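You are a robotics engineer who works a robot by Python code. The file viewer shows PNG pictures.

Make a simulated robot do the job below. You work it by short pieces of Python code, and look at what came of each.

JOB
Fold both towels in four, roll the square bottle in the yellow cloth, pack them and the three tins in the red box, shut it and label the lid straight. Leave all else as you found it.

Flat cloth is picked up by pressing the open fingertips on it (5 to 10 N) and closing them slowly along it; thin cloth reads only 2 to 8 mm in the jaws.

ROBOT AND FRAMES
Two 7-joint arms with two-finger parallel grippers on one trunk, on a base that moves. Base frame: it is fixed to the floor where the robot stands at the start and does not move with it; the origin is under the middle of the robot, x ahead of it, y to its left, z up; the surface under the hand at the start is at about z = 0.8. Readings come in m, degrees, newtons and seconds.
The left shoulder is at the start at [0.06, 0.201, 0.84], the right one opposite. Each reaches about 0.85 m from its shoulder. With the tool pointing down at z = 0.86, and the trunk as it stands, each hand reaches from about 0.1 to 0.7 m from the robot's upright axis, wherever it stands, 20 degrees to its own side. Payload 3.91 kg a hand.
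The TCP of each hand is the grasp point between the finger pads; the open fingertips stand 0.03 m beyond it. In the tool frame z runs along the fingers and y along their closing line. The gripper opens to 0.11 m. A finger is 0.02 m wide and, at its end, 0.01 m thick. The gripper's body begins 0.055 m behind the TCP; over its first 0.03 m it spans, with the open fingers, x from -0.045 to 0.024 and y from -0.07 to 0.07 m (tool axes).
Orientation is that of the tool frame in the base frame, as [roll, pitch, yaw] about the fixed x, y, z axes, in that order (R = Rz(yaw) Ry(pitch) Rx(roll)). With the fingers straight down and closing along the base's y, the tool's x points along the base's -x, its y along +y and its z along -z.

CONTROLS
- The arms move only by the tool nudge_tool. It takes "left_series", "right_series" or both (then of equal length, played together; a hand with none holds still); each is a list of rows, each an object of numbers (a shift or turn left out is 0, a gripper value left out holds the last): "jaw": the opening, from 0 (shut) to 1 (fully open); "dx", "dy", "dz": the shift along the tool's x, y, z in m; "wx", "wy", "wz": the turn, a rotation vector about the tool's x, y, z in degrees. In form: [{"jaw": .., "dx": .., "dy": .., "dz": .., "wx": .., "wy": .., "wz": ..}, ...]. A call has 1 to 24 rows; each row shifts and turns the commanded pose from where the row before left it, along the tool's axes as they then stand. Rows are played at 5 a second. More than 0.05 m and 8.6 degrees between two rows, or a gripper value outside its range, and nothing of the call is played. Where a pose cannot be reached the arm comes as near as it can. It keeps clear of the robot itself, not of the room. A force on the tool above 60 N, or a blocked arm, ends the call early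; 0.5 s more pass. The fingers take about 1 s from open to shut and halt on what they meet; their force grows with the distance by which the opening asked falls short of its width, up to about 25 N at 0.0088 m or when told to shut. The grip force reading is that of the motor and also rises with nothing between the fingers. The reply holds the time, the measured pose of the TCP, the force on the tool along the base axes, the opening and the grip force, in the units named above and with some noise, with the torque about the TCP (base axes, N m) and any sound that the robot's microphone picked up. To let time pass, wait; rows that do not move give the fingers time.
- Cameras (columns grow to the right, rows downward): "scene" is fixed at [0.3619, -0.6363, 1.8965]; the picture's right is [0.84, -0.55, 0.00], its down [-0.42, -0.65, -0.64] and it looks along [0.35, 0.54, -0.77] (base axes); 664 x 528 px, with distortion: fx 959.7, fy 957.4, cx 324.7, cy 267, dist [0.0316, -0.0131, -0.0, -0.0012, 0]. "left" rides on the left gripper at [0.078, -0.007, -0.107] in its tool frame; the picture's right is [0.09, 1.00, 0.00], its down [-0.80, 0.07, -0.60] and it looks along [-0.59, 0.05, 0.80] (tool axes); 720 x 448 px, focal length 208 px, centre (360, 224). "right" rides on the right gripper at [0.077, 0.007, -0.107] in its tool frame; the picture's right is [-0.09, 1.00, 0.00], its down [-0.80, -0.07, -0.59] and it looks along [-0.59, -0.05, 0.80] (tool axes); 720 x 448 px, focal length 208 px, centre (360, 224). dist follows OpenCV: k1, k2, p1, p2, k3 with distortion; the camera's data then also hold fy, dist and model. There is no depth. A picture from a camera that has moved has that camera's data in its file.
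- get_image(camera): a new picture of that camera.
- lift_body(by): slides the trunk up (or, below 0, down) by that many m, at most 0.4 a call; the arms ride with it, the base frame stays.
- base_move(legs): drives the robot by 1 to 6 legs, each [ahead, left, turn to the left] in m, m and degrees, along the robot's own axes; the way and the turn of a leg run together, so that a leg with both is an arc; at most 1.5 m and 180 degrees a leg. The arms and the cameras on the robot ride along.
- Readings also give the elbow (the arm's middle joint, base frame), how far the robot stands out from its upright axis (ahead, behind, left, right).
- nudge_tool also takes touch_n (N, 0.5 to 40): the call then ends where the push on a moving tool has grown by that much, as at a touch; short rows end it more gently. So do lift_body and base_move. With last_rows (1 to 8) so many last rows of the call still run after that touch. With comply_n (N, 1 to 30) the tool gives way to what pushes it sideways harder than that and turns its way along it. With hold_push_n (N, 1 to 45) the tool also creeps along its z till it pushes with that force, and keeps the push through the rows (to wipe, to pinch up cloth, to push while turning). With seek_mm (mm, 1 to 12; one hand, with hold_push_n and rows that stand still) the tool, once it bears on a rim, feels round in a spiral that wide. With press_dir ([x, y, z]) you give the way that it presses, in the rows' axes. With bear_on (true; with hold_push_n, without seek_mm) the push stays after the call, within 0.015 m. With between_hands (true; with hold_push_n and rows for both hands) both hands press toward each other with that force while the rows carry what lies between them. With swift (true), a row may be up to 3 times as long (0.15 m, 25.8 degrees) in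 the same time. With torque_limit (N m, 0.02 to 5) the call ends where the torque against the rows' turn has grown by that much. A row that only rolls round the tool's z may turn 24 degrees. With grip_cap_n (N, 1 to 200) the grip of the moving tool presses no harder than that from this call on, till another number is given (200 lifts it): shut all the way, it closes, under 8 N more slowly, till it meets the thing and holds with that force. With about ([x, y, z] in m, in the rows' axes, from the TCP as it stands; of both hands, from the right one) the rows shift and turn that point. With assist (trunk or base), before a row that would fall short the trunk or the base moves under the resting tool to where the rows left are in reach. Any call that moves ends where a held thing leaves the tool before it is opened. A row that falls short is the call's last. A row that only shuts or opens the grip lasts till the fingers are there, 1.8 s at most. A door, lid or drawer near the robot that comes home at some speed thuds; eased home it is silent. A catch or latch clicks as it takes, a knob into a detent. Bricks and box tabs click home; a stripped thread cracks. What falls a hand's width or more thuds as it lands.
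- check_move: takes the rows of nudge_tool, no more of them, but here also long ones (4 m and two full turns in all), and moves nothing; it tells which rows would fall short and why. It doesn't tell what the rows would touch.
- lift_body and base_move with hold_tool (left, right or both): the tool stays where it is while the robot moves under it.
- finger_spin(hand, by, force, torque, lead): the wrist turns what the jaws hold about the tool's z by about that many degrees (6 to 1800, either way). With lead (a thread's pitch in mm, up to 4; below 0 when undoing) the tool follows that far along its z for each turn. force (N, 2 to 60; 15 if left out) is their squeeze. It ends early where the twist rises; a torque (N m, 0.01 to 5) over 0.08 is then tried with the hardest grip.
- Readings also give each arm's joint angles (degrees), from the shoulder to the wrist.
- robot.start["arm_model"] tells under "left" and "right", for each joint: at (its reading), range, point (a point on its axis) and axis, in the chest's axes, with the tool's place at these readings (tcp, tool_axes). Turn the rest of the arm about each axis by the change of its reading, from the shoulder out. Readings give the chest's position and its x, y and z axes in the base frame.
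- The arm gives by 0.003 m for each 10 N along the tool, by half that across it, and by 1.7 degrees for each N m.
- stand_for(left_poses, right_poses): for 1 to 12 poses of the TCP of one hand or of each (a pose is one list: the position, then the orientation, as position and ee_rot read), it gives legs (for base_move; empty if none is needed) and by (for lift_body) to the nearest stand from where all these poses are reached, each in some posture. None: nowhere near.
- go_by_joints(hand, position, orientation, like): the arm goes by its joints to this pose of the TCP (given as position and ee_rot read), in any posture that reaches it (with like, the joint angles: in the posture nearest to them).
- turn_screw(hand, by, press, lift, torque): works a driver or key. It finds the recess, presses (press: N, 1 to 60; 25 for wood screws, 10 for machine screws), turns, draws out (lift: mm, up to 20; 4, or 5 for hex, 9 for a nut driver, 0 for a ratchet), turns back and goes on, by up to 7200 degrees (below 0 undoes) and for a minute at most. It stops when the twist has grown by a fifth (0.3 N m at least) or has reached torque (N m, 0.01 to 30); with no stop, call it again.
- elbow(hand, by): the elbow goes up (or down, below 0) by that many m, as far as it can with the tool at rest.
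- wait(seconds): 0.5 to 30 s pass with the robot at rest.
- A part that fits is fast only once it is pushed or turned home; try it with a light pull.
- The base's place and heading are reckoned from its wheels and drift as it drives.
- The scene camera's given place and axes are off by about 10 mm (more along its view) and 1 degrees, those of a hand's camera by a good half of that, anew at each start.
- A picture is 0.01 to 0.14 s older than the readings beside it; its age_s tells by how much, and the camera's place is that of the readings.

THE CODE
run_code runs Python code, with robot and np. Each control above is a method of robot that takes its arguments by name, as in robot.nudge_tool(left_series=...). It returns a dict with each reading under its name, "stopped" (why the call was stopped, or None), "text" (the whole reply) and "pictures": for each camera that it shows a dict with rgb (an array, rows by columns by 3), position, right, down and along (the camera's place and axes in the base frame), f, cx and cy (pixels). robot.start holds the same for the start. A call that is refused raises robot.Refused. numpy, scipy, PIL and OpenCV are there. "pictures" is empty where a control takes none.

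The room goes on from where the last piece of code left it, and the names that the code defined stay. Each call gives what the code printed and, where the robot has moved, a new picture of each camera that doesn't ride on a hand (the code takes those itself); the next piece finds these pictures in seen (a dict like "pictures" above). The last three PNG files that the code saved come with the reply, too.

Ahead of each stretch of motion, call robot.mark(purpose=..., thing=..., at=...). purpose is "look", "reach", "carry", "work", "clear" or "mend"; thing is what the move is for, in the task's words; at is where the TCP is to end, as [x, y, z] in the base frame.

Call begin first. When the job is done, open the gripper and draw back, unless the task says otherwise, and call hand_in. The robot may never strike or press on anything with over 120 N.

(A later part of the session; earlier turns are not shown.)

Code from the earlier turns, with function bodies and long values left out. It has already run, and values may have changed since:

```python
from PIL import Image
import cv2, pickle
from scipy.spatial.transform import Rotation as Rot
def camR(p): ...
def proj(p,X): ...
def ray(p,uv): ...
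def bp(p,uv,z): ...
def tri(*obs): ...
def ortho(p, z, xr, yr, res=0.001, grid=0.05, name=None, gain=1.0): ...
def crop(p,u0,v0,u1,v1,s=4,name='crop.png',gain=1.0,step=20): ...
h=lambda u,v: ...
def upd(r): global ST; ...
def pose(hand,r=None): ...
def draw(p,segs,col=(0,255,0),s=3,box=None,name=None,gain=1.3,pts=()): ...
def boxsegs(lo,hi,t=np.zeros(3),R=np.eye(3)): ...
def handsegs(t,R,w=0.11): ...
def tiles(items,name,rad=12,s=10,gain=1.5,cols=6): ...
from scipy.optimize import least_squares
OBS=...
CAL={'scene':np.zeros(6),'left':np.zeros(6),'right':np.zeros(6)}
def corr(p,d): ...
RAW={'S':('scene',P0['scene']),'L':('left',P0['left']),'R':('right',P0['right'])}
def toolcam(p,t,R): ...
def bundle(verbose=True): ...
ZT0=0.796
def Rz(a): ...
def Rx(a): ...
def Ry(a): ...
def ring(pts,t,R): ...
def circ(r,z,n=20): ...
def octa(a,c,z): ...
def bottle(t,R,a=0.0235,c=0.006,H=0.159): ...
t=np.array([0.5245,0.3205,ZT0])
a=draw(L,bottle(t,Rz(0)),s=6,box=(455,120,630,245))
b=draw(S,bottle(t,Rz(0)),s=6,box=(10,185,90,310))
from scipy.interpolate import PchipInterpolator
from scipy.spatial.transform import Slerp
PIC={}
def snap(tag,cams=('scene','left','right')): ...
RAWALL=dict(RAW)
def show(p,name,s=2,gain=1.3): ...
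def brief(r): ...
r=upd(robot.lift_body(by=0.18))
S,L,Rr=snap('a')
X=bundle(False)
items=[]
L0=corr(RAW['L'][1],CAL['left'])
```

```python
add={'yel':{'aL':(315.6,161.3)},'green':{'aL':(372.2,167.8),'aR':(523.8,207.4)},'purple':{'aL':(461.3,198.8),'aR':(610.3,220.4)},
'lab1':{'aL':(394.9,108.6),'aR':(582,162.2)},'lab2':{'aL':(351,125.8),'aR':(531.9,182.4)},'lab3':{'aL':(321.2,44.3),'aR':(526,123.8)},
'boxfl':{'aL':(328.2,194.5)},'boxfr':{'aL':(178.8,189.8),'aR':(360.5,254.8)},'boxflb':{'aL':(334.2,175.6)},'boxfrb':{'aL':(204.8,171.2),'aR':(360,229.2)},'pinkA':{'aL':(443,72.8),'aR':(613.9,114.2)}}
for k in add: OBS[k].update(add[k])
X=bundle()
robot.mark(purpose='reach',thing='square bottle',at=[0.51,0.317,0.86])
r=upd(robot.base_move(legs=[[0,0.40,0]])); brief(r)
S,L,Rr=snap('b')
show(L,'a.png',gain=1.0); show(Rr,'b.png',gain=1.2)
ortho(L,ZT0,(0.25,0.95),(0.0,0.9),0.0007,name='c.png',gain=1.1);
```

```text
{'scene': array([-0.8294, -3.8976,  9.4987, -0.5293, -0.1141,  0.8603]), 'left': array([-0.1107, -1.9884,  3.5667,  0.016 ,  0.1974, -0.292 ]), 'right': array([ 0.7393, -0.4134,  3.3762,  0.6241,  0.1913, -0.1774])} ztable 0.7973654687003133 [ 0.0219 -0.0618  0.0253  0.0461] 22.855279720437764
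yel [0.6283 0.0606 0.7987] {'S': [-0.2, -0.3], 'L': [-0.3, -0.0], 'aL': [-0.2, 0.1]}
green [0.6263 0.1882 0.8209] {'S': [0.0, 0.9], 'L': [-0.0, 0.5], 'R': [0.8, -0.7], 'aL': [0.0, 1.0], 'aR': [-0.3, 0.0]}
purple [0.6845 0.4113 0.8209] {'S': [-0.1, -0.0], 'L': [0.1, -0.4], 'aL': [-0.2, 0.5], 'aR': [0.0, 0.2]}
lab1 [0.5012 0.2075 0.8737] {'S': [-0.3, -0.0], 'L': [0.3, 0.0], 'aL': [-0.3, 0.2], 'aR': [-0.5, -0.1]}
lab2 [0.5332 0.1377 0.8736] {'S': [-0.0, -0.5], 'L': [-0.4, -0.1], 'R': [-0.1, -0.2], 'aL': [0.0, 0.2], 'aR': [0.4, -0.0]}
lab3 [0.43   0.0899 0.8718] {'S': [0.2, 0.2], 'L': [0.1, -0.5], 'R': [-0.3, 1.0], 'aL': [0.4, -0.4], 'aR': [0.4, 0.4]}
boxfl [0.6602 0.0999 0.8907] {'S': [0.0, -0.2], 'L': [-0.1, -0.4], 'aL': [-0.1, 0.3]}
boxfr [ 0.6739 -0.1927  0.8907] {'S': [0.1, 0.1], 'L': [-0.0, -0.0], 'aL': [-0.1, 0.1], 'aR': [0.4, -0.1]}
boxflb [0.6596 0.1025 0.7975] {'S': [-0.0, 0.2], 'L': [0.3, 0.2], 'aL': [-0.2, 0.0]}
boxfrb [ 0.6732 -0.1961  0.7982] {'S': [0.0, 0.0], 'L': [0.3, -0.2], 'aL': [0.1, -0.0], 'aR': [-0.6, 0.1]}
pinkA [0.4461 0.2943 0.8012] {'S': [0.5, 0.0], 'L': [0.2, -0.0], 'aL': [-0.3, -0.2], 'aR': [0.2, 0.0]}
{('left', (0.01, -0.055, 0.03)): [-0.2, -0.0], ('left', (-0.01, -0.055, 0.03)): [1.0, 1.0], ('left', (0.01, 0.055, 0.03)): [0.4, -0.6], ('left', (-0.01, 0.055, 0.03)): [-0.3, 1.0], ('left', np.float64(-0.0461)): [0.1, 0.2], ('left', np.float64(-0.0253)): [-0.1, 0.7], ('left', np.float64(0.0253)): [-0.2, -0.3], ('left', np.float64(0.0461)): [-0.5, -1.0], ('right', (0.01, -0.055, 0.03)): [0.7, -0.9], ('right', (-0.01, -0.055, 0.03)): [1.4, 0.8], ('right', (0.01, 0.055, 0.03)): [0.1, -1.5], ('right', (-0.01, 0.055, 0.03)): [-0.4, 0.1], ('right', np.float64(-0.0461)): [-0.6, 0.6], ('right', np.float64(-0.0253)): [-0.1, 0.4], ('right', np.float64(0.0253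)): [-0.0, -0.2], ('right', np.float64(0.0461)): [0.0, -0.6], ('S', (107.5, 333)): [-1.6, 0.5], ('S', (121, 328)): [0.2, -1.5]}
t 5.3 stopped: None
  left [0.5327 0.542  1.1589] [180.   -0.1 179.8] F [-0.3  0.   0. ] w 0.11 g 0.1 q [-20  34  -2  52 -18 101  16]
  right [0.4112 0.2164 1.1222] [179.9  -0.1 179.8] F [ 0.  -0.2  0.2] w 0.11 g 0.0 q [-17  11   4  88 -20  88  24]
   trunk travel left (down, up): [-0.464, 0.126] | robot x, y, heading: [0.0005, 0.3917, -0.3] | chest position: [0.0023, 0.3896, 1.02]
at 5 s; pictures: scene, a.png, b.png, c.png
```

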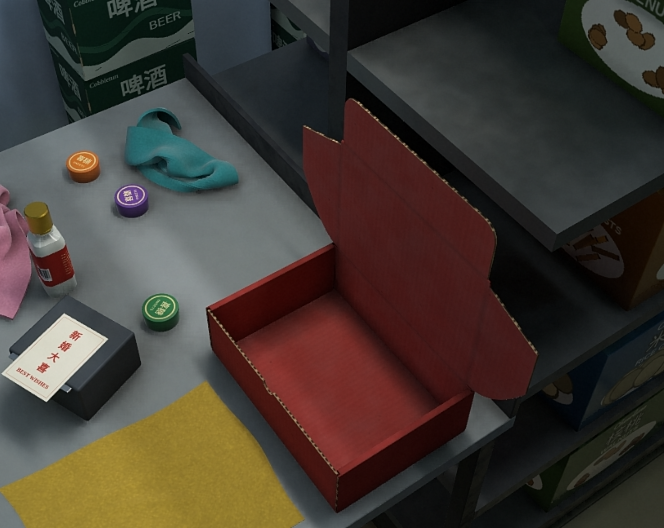

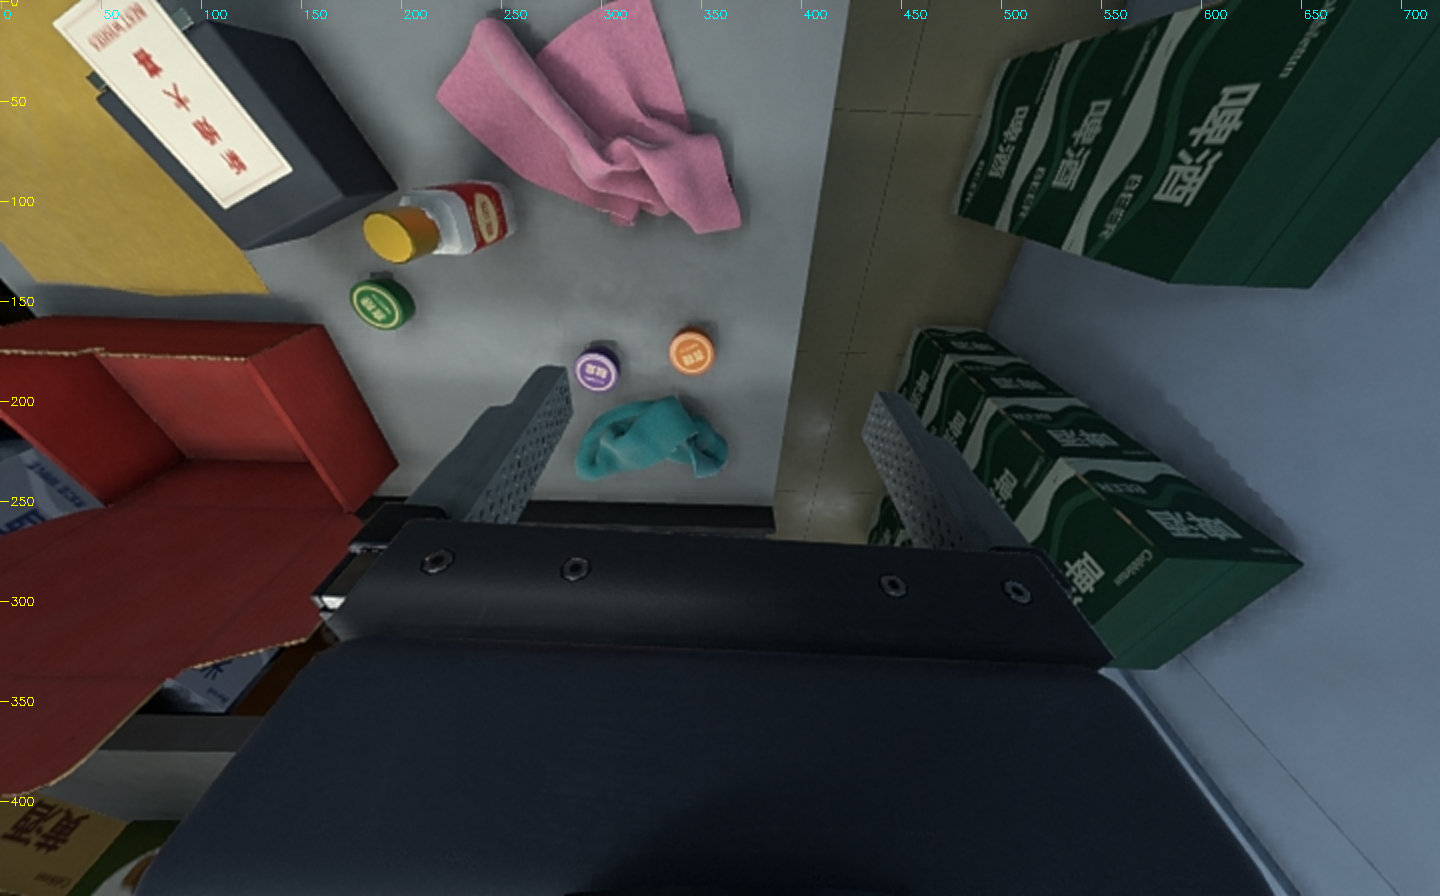

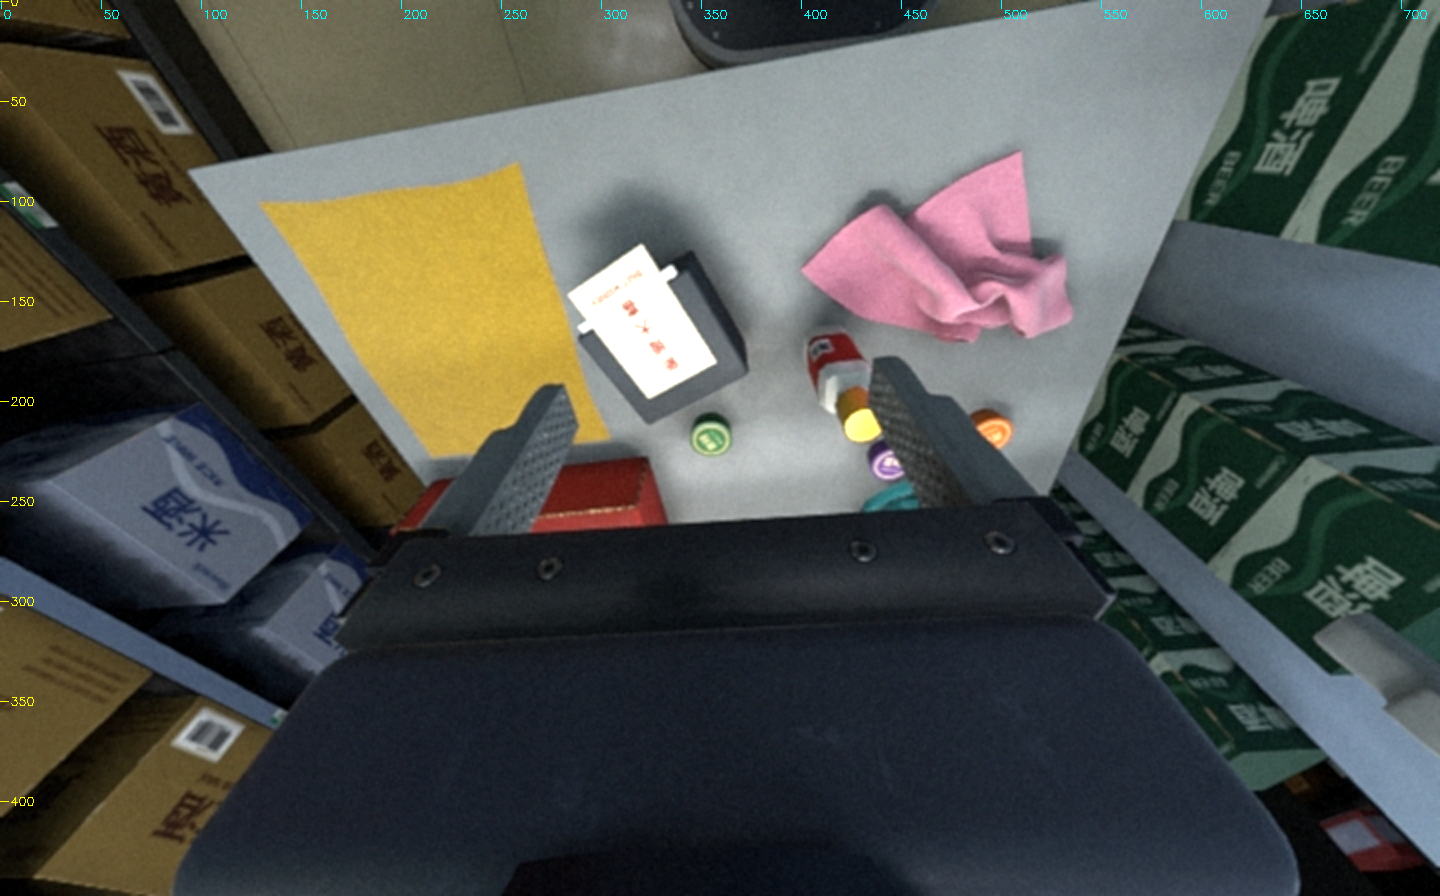

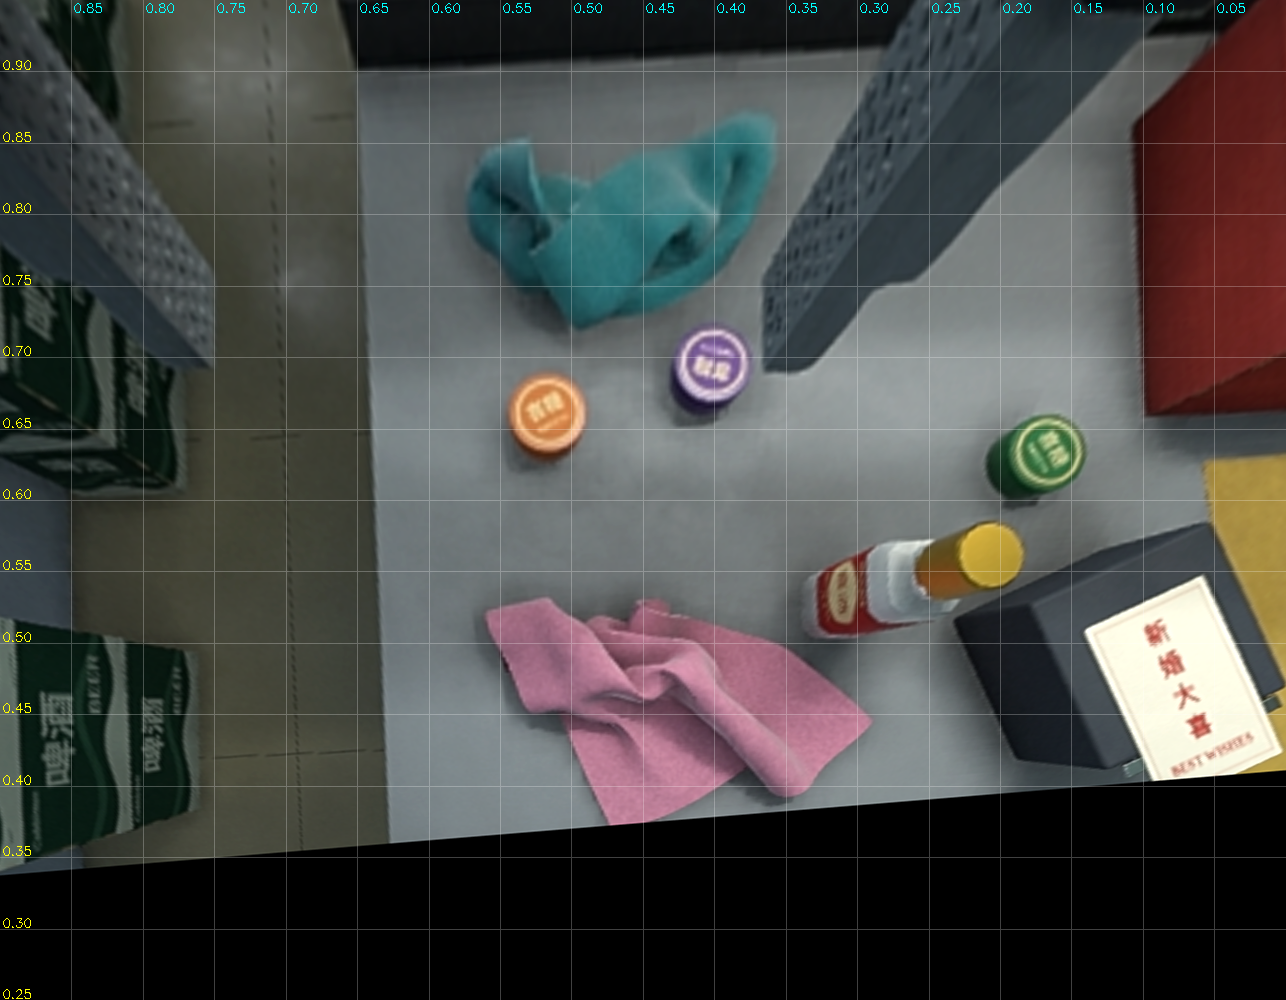

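```python
ZT0=0.797
def patch(p,X,r,res=0.0005):
    n=int(round(r/res)); o=np.arange(-n,n+1)*res
    G=np.stack([*np.meshgrid(X[0]+o,X[1]+o,indexing='ij'),np.full((2*n+1,2*n+1),X[2])],-1)
    uv=np.nan_to_num(proj(p,G),nan=-10).astype(np.float32)
    return cv2.remap(p['rgb'],uv[...,0],uv[...,1],cv2.INTER_CUBIC)
def match(ref,Xr,new,Xn=None,r=0.02,search=0.02,res=0.0005):
    Xn=np.array(Xr if Xn is None else Xn,float)
    a=patch(ref,Xr,r,res); b=patch(new,Xn,r+search,res)
    g=lambda im:cv2.GaussianBlur(im.astype(np.float32),(0,0),1.5)
    m=cv2.matchTemplate(g(b),g(a),cv2.TM_CCOEFF_NORMED); i,j=np.unravel_index(m.argmax(),m.shape); n=(m.shape[0]-1)/2
    return Xn+[(i-n)*res,(j-n)*res,0],float(m.max())
W={n:corr(p,CAL[c]) for n,(c,p) in RAW.items()}   # pictures in the world (start) frame
LM={k:(X[k],'aL',r) for k,r in [('green',.02),('lab1',.012),('lab2',.012),('lab3',.012),('yel',.012),('pinkA',.012)]}
W['bS']=S
LM['purple']=(X['purple'],'S',.02)
LM['orange']=(bp(S,(83.3,161.3),0.821),'bS',.02)
LM['labc']=((X['lab1']+X['lab3'])/2,'aL',.03)
LM['yelNR']=(bp(W['aR'],(347,77),ZT0+.002),'aR',.015); LM['yelNL']=(bp(W['aR'],(496,54),ZT0+.002),'aR',.015)
LM['tabNR']=(bp(W['aR'],(317.5,59),ZT0),'aR',.015)
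def register(pics,names=None,guess=(0,0,0),thr=0.8,search=0.02):
    A=[];B=[]
    for k,(Xw,ref,r) in LM.items():
        if names and k not in names: continue
        for p in pics:
            Xg=Rz(guess[2])@Xw+[guess[0],guess[1],0]
            uv=proj(p,Xg)
            if not(5<uv[0]<715 and 5<uv[1]<260): continue
            Xn,sc=match(W[ref],Xw,p,Xg,r,search)
            print(k,(Xn-Xw)[:2]*1000,round(sc,2))
            if sc>thr: A.append(Xw);B.append(Xn)
    A=np.array(A);B=np.array(B)
    s=least_squares(lambda x:np.r_[((A@Rz(x[2]).T+[x[0],x[1],0]-B)[:,:2]*1000).ravel(),(x[2]-guess[2])/.3],np.array(guess,float),loss='soft_l1')
    print('world->told',s.x,'rms',np.sqrt(np.mean(s.fun**2))); return s.x
ODO=register([L,Rr])
```

```text
green [-0.5 -2.5] 0.92
green [ 0.  -2.5] 0.9
lab1 [-0.5  0. ] 1.0
lab1 [-1. -1.] 0.99
lab2 [-1.  0.] 1.0
lab2 [-0.5 -2. ] 0.99
lab3 [ 0.5 -1. ] 0.83
lab3 [-1.  -1.5] 0.88
yel [-1.  0.] 0.98
yel [ 0.  -2.5] 0.96
pinkA [-1.5 -3.5] 0.92
pinkA [ 0.5 -2.5] 0.96
purple [-1.5 -4. ] 0.85
purple [ 0. -4.] 0.33
orange [-1.  -4.5] 0.87
orange [-11.5   9. ] 0.32
labc [-0.5 -1. ] 0.98
labc [-1. -2.] 0.97
yelNR [-2.  -1.5] 0.98
yelNL [-1.  -0.5] 0.98
tabNR [-2.  -1.5] 0.99
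world->told [-0.0011 -0.0007 -0.1272] rms 0.963043154120179
at 5 s; pictures: none, as the robot has not moved
```

```python
RD=np.diag([-1.,1,-1])
def ori(yaw=0,lean=0,lean_dir=0):
    """fingers down, turned by yaw about z; then the fingertips swung by lean degrees toward heading lean_dir"""
    d=np.radians(lean_dir); ax=np.array([np.sin(d),-np.cos(d),0])
    return Rot.from_rotvec(ax*np.radians(lean)).as_matrix()@Rz(yaw)@RD
JAW={'left':1.0,'right':1.0}
def ang(A,B): return np.degrees(Rot.from_matrix(A.T@B).magnitude())
def plan(keys,v=0.04,w=7.5,ease=True,start=None,nmin=1):
    """keys: {hand:[(pos,R,jaw),...]} (None keeps); smooth path -> {hand:[poses]}"""
    K={}
    for hd,ks in keys.items():
        p,R=start[hd][:2] if start else pose(hd); j=start[hd][2] if start else JAW[hd]; l=[(p,R,j)]
        for k in ks:
            k=tuple(k)+(None,)*(3-len(k))
            p=p if k[0] is None else np.array(k[0],float); R=R if k[1] is None else k[1]; j=j if k[2] is None else k[2]; l.append((p,R,j))
        K[hd]=l
    m=len(next(iter(K.values())))
    dt=[max(1e-3,max(max(np.linalg.norm(l[i+1][0]-l[i][0])/v,ang(l[i][1],l[i+1][1])/w) for l in K.values())) for i in range(m-1)]
    T=np.r_[0,np.cumsum(dt)]
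    F={hd:(PchipInterpolator(T,np.array([k[0] for k in l])),Slerp(T,Rot.from_matrix([k[1] for k in l])),[k[2] for k in l]) for hd,l in K.items()}
    n=max(nmin,int(np.ceil(T[-1]))+(1 if ease and T[-1]>1.5 else 0))
    while True:
        sp=np.ones(n)
        if ease and n>3: sp[0]=0.55; sp[-1]=0.45
        ts=np.clip(np.cumsum(sp)/sp.sum()*T[-1],0,T[-1])
        out={hd:[K[hd][0]]+[(f[0](t),f[1](t).as_matrix(),float(np.interp(t,T,f[2]))) for t in ts] for hd,f in F.items()}
        if all(np.linalg.norm(l[i+1][0]-l[i][0])<0.0495 and ang(l[i][1],l[i+1][1])<8.5 for l in out.values() for i in range(n)): return out
        n+=1
def torows(l):
    rows=[]
    for (p0,R0,_),(p1,R1,j) in zip(l[:-1],l[1:]):
        d=R0.T@(p1-p0); w=Rot.from_matrix(R0.T@R1).as_rotvec(degrees=True)
        rows.append(dict(dx=float(d[0]),dy=float(d[1]),dz=float(d[2]),wx=float(w[0]),wy=float(w[1]),wz=float(w[2]),jaw=float(np.clip(j,0,1))))
    return rows
def check(pl):
    n=len(next(iter(pl.values())))-1; step=int(np.ceil(n/24)); idx=sorted(set(list(range(n,0,-step))+[0]))
    r=robot.check_move(**{hd+'_series':torows([l[i] for i in idx]) for hd,l in pl.items()})
    print(n,'rows; check:',r['text']); return r
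def run(pl,quiet=False,**kw):
    rows={hd:torows(l) for hd,l in pl.items()}; n=len(next(iter(rows.values())))
    parts=int(np.ceil(n/24)); size=int(np.ceil(n/parts))
    for i in range(0,n,size):
        r=upd(robot.nudge_tool(**{hd+'_series':x[i:i+size] for hd,x in rows.items()},**kw))
        for hd,x in rows.items(): JAW[hd]=x[min(i+size,n)-1]['jaw']
        if r['stopped']: break
    if not quiet:
        brief(r)
        for hd,l in pl.items(): print('  miss',hd,((pose(hd)[0]-l[-1][0])*1000).round(1),round(ang(pose(hd)[1],l[-1][1]),1))
    return r
def grip(n=1,**kw):
    a={}
    for hd in('left','right'):
        if hd in kw:
            j=kw.pop(hd); a[hd+'_series']=[{'jaw':float(x)} for x in np.linspace(JAW[hd],j,n+1)[1:]]; JAW[hd]=j
    r=upd(robot.nudge_tool(**a,**kw)); brief(r); return r
bt=np.array([0.524,0.3155,ZT0]); byaw=3
Rg=ori(byaw,52,byaw); pg=bt+Rz(byaw)@[-0.012,0,0.065]
pre=pg-Rg[:,2]*0.075
pl=plan({'right':[(pre+[-0.02,-0.01,0.04],ori(byaw,44,byaw),0.75),(pre,Rg,0.72)]})
Rp=ori(90+1.5,38,-90+1.5); pp=np.array([0.4855,-0.0815,ZT0+0.003+0.022+0.012])
full=plan({'right':[(pre,Rg),(pg,Rg),(pg+[-0.01,0,0.12],ori(20,35,0)),((0.485,0.05,0.98),Rp),(pp+[0,0,0.05],Rp),(pp,Rp)]})
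check(full)
robot.mark(purpose='reach',thing='square bottle',at=pg.tolist())
run(pl)
S,L,Rr=snap('c')
draw(Rr,bottle(bt,Rz(byaw),a=.022,H=.163),s=3,box=(180,0,560,290),name='a.png',gain=1.2)
draw(L,bottle(bt,Rz(byaw),a=.022,H=.163),s=5,box=(80,0,330,180),name='b.png',gain=1.2);
```

```text
34 rows; check: every row is in reach
t 8.4 stopped: None
  left [0.5327 0.5432 1.1589] [180.   -0.1 179.9] F [ 0.2  0.2 -0.1] w 0.11 g 0.0 q [-20  33  -2  52 -18 101  16]
  right [0.4522 0.3121 0.9096] [-179.9   51.9 -176.9] F [ 0.1 -0.2  0.4] w 0.0804 g 0.1 q [ -28   34   -2  134 -134   44  145]
   right joints allow a turn about the tool's z of: [110.0, -360.0] | trunk travel left (down, up): [-0.464, 0.126] | robot x, y, heading: [0.0005, 0.3916, -0.3] | chest position: [0.0024, 0.3904, 1.0196]
  miss right [-0.8  0.3  1.4] 0.1
at 8 s; pictures: scene, a.png, b.png
```

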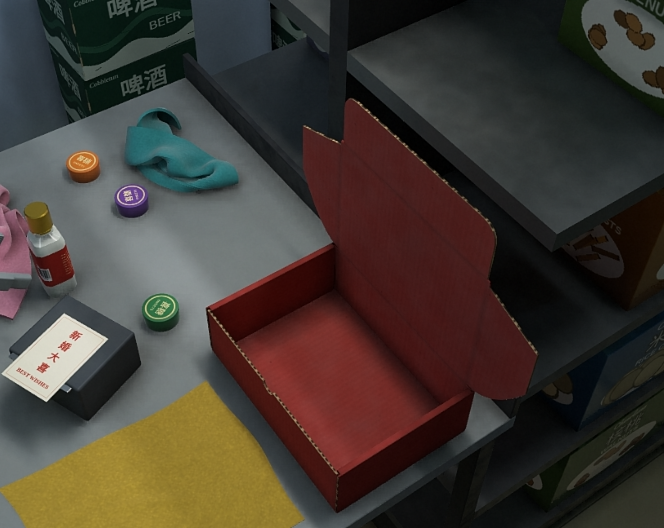

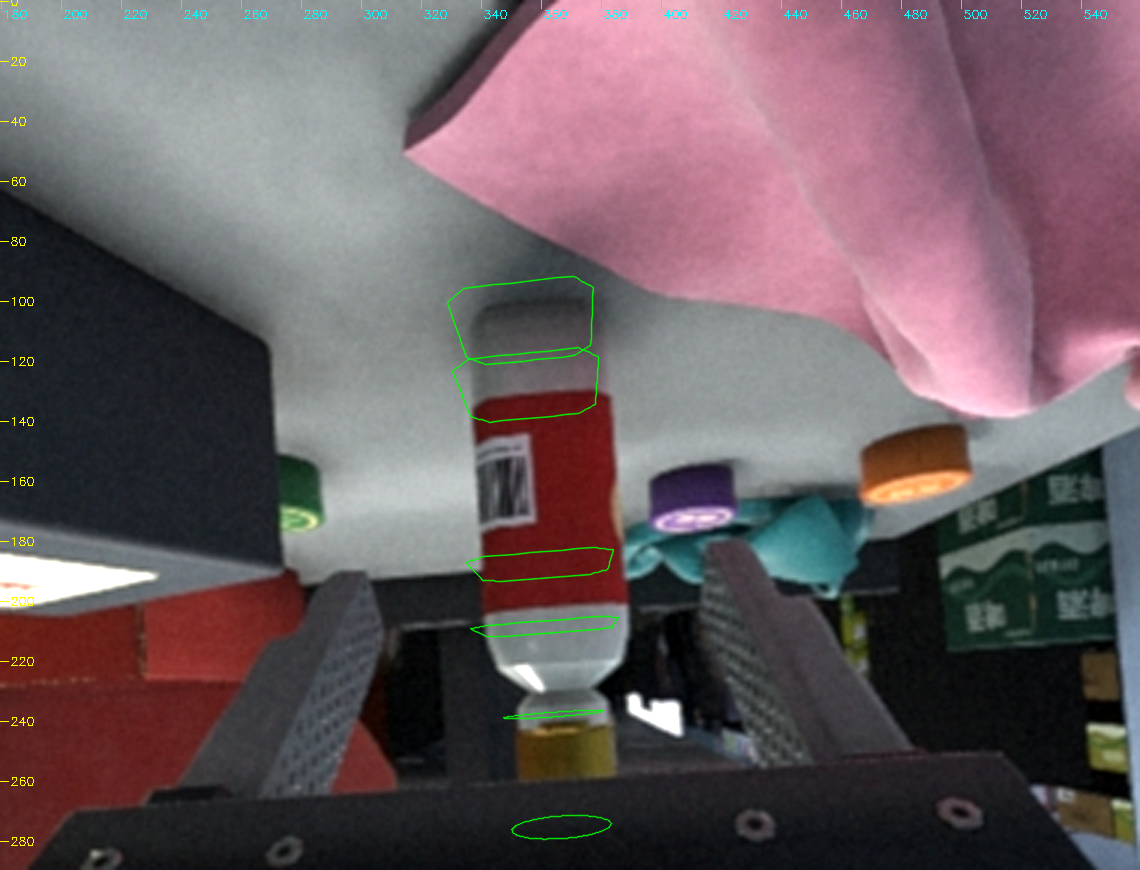

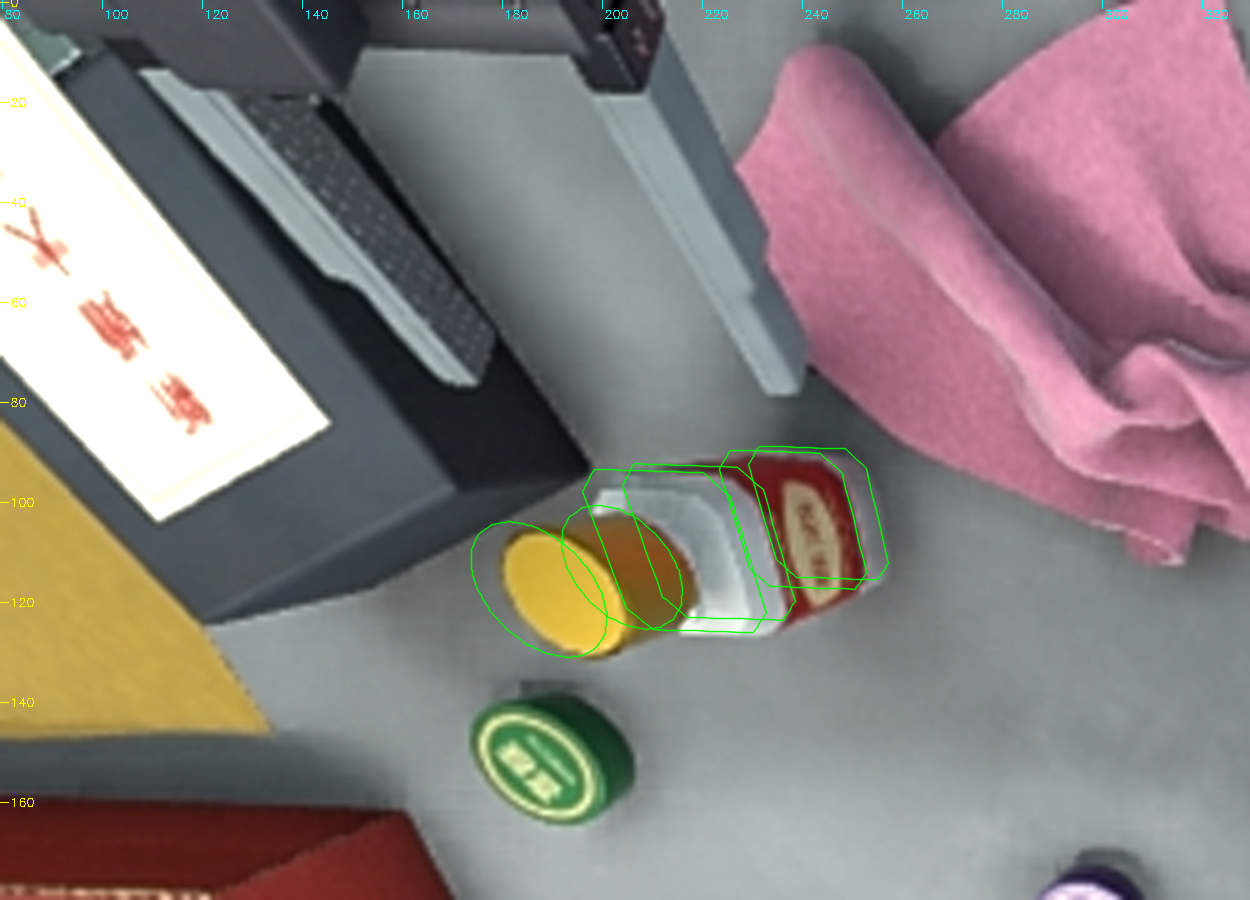

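```python
bt=np.array([0.5255,0.3188,ZT0]); pg=bt+Rz(byaw)@[-0.012,0,0.065]
robot.mark(purpose='reach',thing='square bottle',at=pg.tolist())
run(plan({'right':[(pg,Rg,0.62)]},v=0.025))
grip(1,right=0.0)
S,L,Rr=snap('d')
show(Rr,'a.png',gain=1.1)
draw(L,bottle(bt,Rz(byaw),a=.022,H=.158),s=5,box=(80,0,330,180),name='b.png',gain=1.2)
p,R=pose('right')
pl=plan({'right':[(pg+[-0.005,0,0.06],Rg),(pg+[-0.02,-0.04,0.135],ori(20,35,0)),((0.485,0.05,0.99),ori(80,25,-75)),(pp+[0,0,0.06],Rp),(pp+[0,0,0.012],Rp)]})
check(pl);
```

```text
t 9.8 stopped: None
  left [0.5326 0.5434 1.1589] [180.   -0.1 179.9] F [ 0.5  0.3 -0.1] w 0.11 g 0.0 q [-20  33  -2  52 -18 101  16]
  right [0.513  0.3179 0.8611] [-179.9   52.2 -176.9] F [-0.1  0.2  0.4] w 0.0694 g 0.1 q [ -22   46   -3  122 -143   43  148]
   right joints allow a turn about the tool's z of: [110.0, -360.0] | trunk travel left (down, up): [-0.464, 0.126] | robot x, y, heading: [0.0005, 0.3916, -0.3] | chest position: [0.0026, 0.3905, 1.0196]
  miss right [-0.5 -0.3 -0.9] 0.2
t 11.0 stopped: None
  left [0.5328 0.5433 1.1587] [180.   -0.1 179.9] F [0.5 0.2 0.1] w 0.11 g 0.1 q [-20  33  -2  52 -18 101  16]
  right [0.5132 0.318  0.8615] [-179.8   52.1 -176.8] F [1.  0.3 2.4] w 0.0438 g 25.1 q [ -22   46   -3  122 -143   43  148]
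   right joints allow a turn about the tool's z of: [110.0, -360.0] | trunk travel left (down, up): [-0.464, 0.126] | robot x, y, heading: [0.0005, 0.3916, -0.3] | chest position: [0.0026, 0.3904, 1.0196]
22 rows; check: every row is in reach
at 11 s; pictures: scene, a.png, b.png
```

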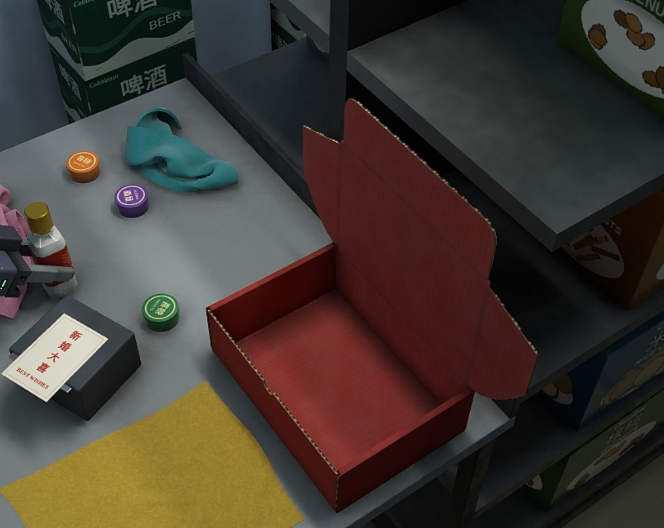

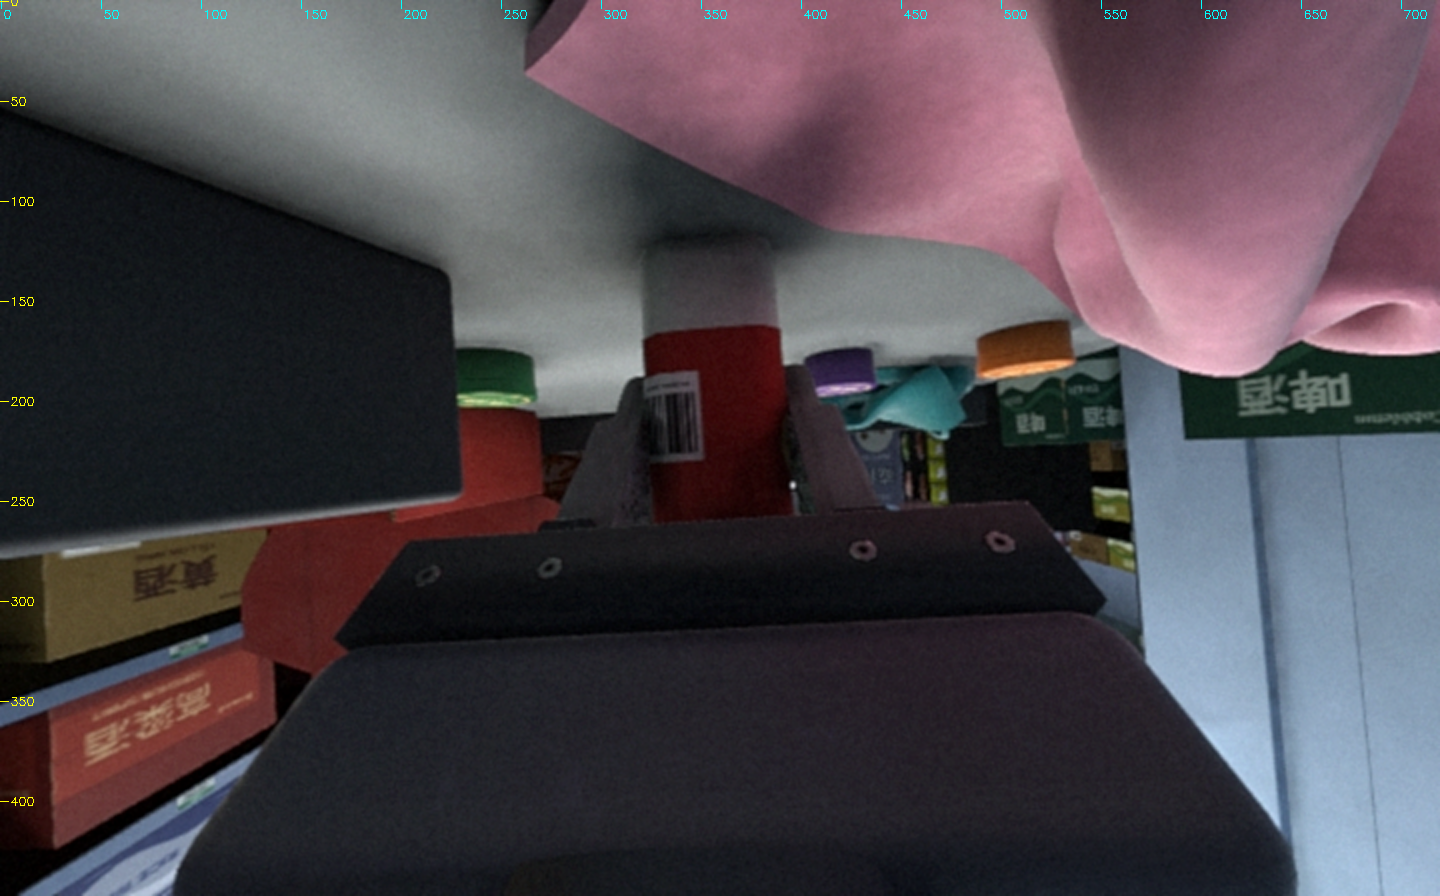

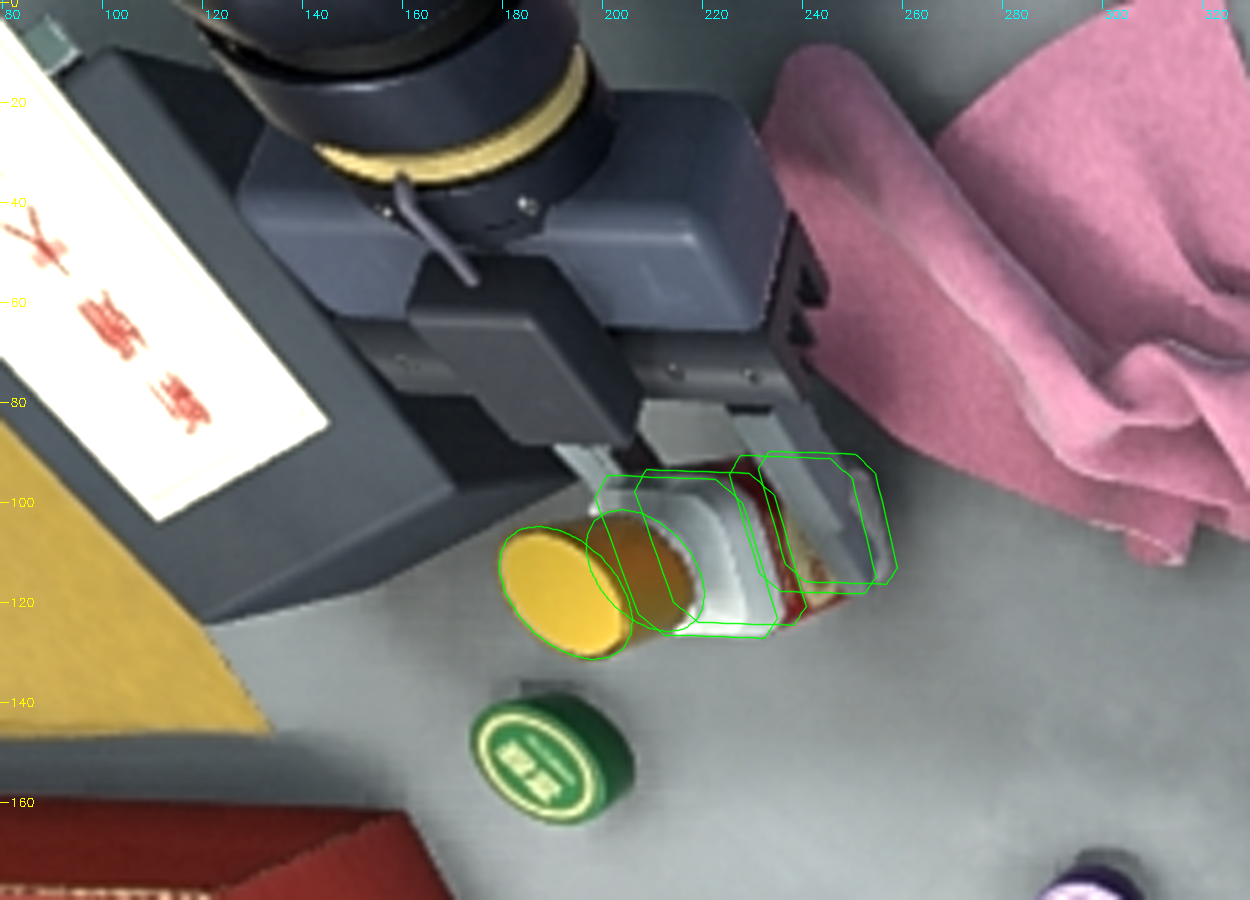

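```python
robot.mark(purpose='carry',thing='square bottle',at=pp.tolist())
r=run(pl)
S,L,Rr=snap('e')
show(Rr,'a.png',gain=1.1)
```

```text
t 16.6 stopped: None
  left [0.5328 0.5422 1.159 ] [180.   -0.1 179.9] F [-0.1  0.2 -0.5] w 0.11 g 0.1 q [-20  33  -2  52 -18 101  16]
  right [ 0.486  -0.0814  0.8446] [-179.9  -38.   -88.5] F [ 0.2 -0.2 -3. ] w 0.0438 g 25.7 q [  7  42 -16  94 -69  47 -58]
   right joints allow a turn about the tool's z of: [320.0, -110.0] | trunk travel left (down, up): [-0.464, 0.126] | robot x, y, heading: [0.0005, 0.3916, -0.3] | chest position: [0.0029, 0.3895, 1.02]
  miss right [ 0.5  0.1 -1.4] 0.1
at 17 s; pictures: scene, a.png
```

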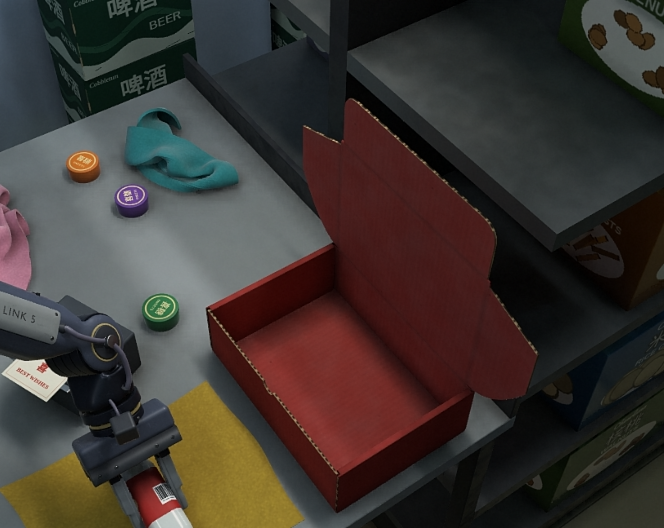

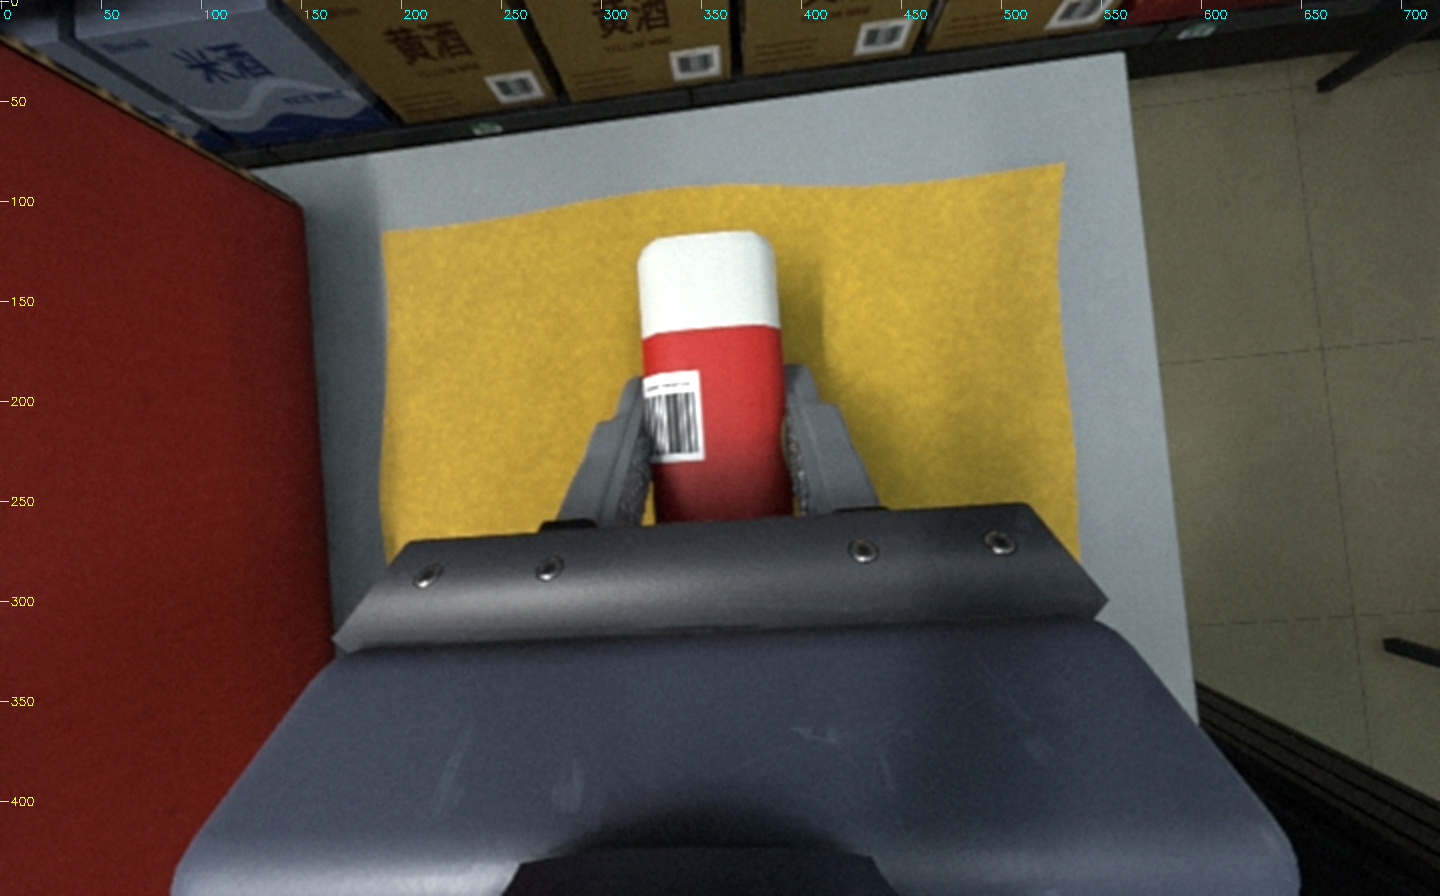

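```python
def down(hands,d,touch=3,step=0.006,dirn=(0,0,-1),**kw):
    n=int(np.ceil(d/step)); pl={}
    for hd in hands:
        p,R=pose(hd); pl[hd]=[(p+np.array(dirn)*d*i/n,R,JAW[hd]) for i in range(n+1)]
    return run(pl,touch_n=touch,**kw)
down(['right'],0.018,touch=2.5,step=0.004)
a=ortho(PIC['bR'],ZT0+0.004,(0.30,0.62),(0.24,0.62),0.0005,gain=1.1,grid=0.02)
b=ortho(PIC['aL'],ZT0+0.004,(0.30,0.62),(0.24,0.62),0.0005,gain=1.1,grid=0.02)
c=ortho(PIC['bL'],ZT0+0.004,(0.30,0.62),(0.24,0.62),0.0005,gain=1.3,grid=0.02)
d=ortho(PIC['cR'],ZT0+0.004,(0.30,0.62),(0.24,0.62),0.0005,gain=1.1,grid=0.02)
Image.fromarray(np.vstack([np.hstack([a,b]),np.hstack([c,d])])).save('a.png')
```

```text
t 18.1 stopped: stopped in row 5 (right hand): the force on the tool changed by as much as was asked; the commanded pose now lies on the row's line, as far along as the tool got
  left [0.5328 0.5423 1.1589] [180.   -0.1 179.9] F [0. 0. 0.] w 0.11 g 0.0 q [-20  33  -2  52 -18 101  16]
  right [ 0.4858 -0.0812  0.8342] [-179.9  -37.9  -88.5] F [ 0.1 -0.1 -2.6] w 0.0438 g 25.2 q [  7  43 -16  94 -70  46 -57]
   right joints allow a turn about the tool's z of: [320.0, -110.0] | trunk travel left (down, up): [-0.464, 0.126] | robot x, y, heading: [0.0005, 0.3916, -0.3] | chest position: [0.0029, 0.3896, 1.0199] | stopped in row 5 (right hand): the force on the tool changed by as much as was asked; the commanded pose now lies on the row's line, as far along as the tool got
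  miss right [-0.2  0.2  7.6] 0.1
at 18 s; pictures: scene, a.png
```

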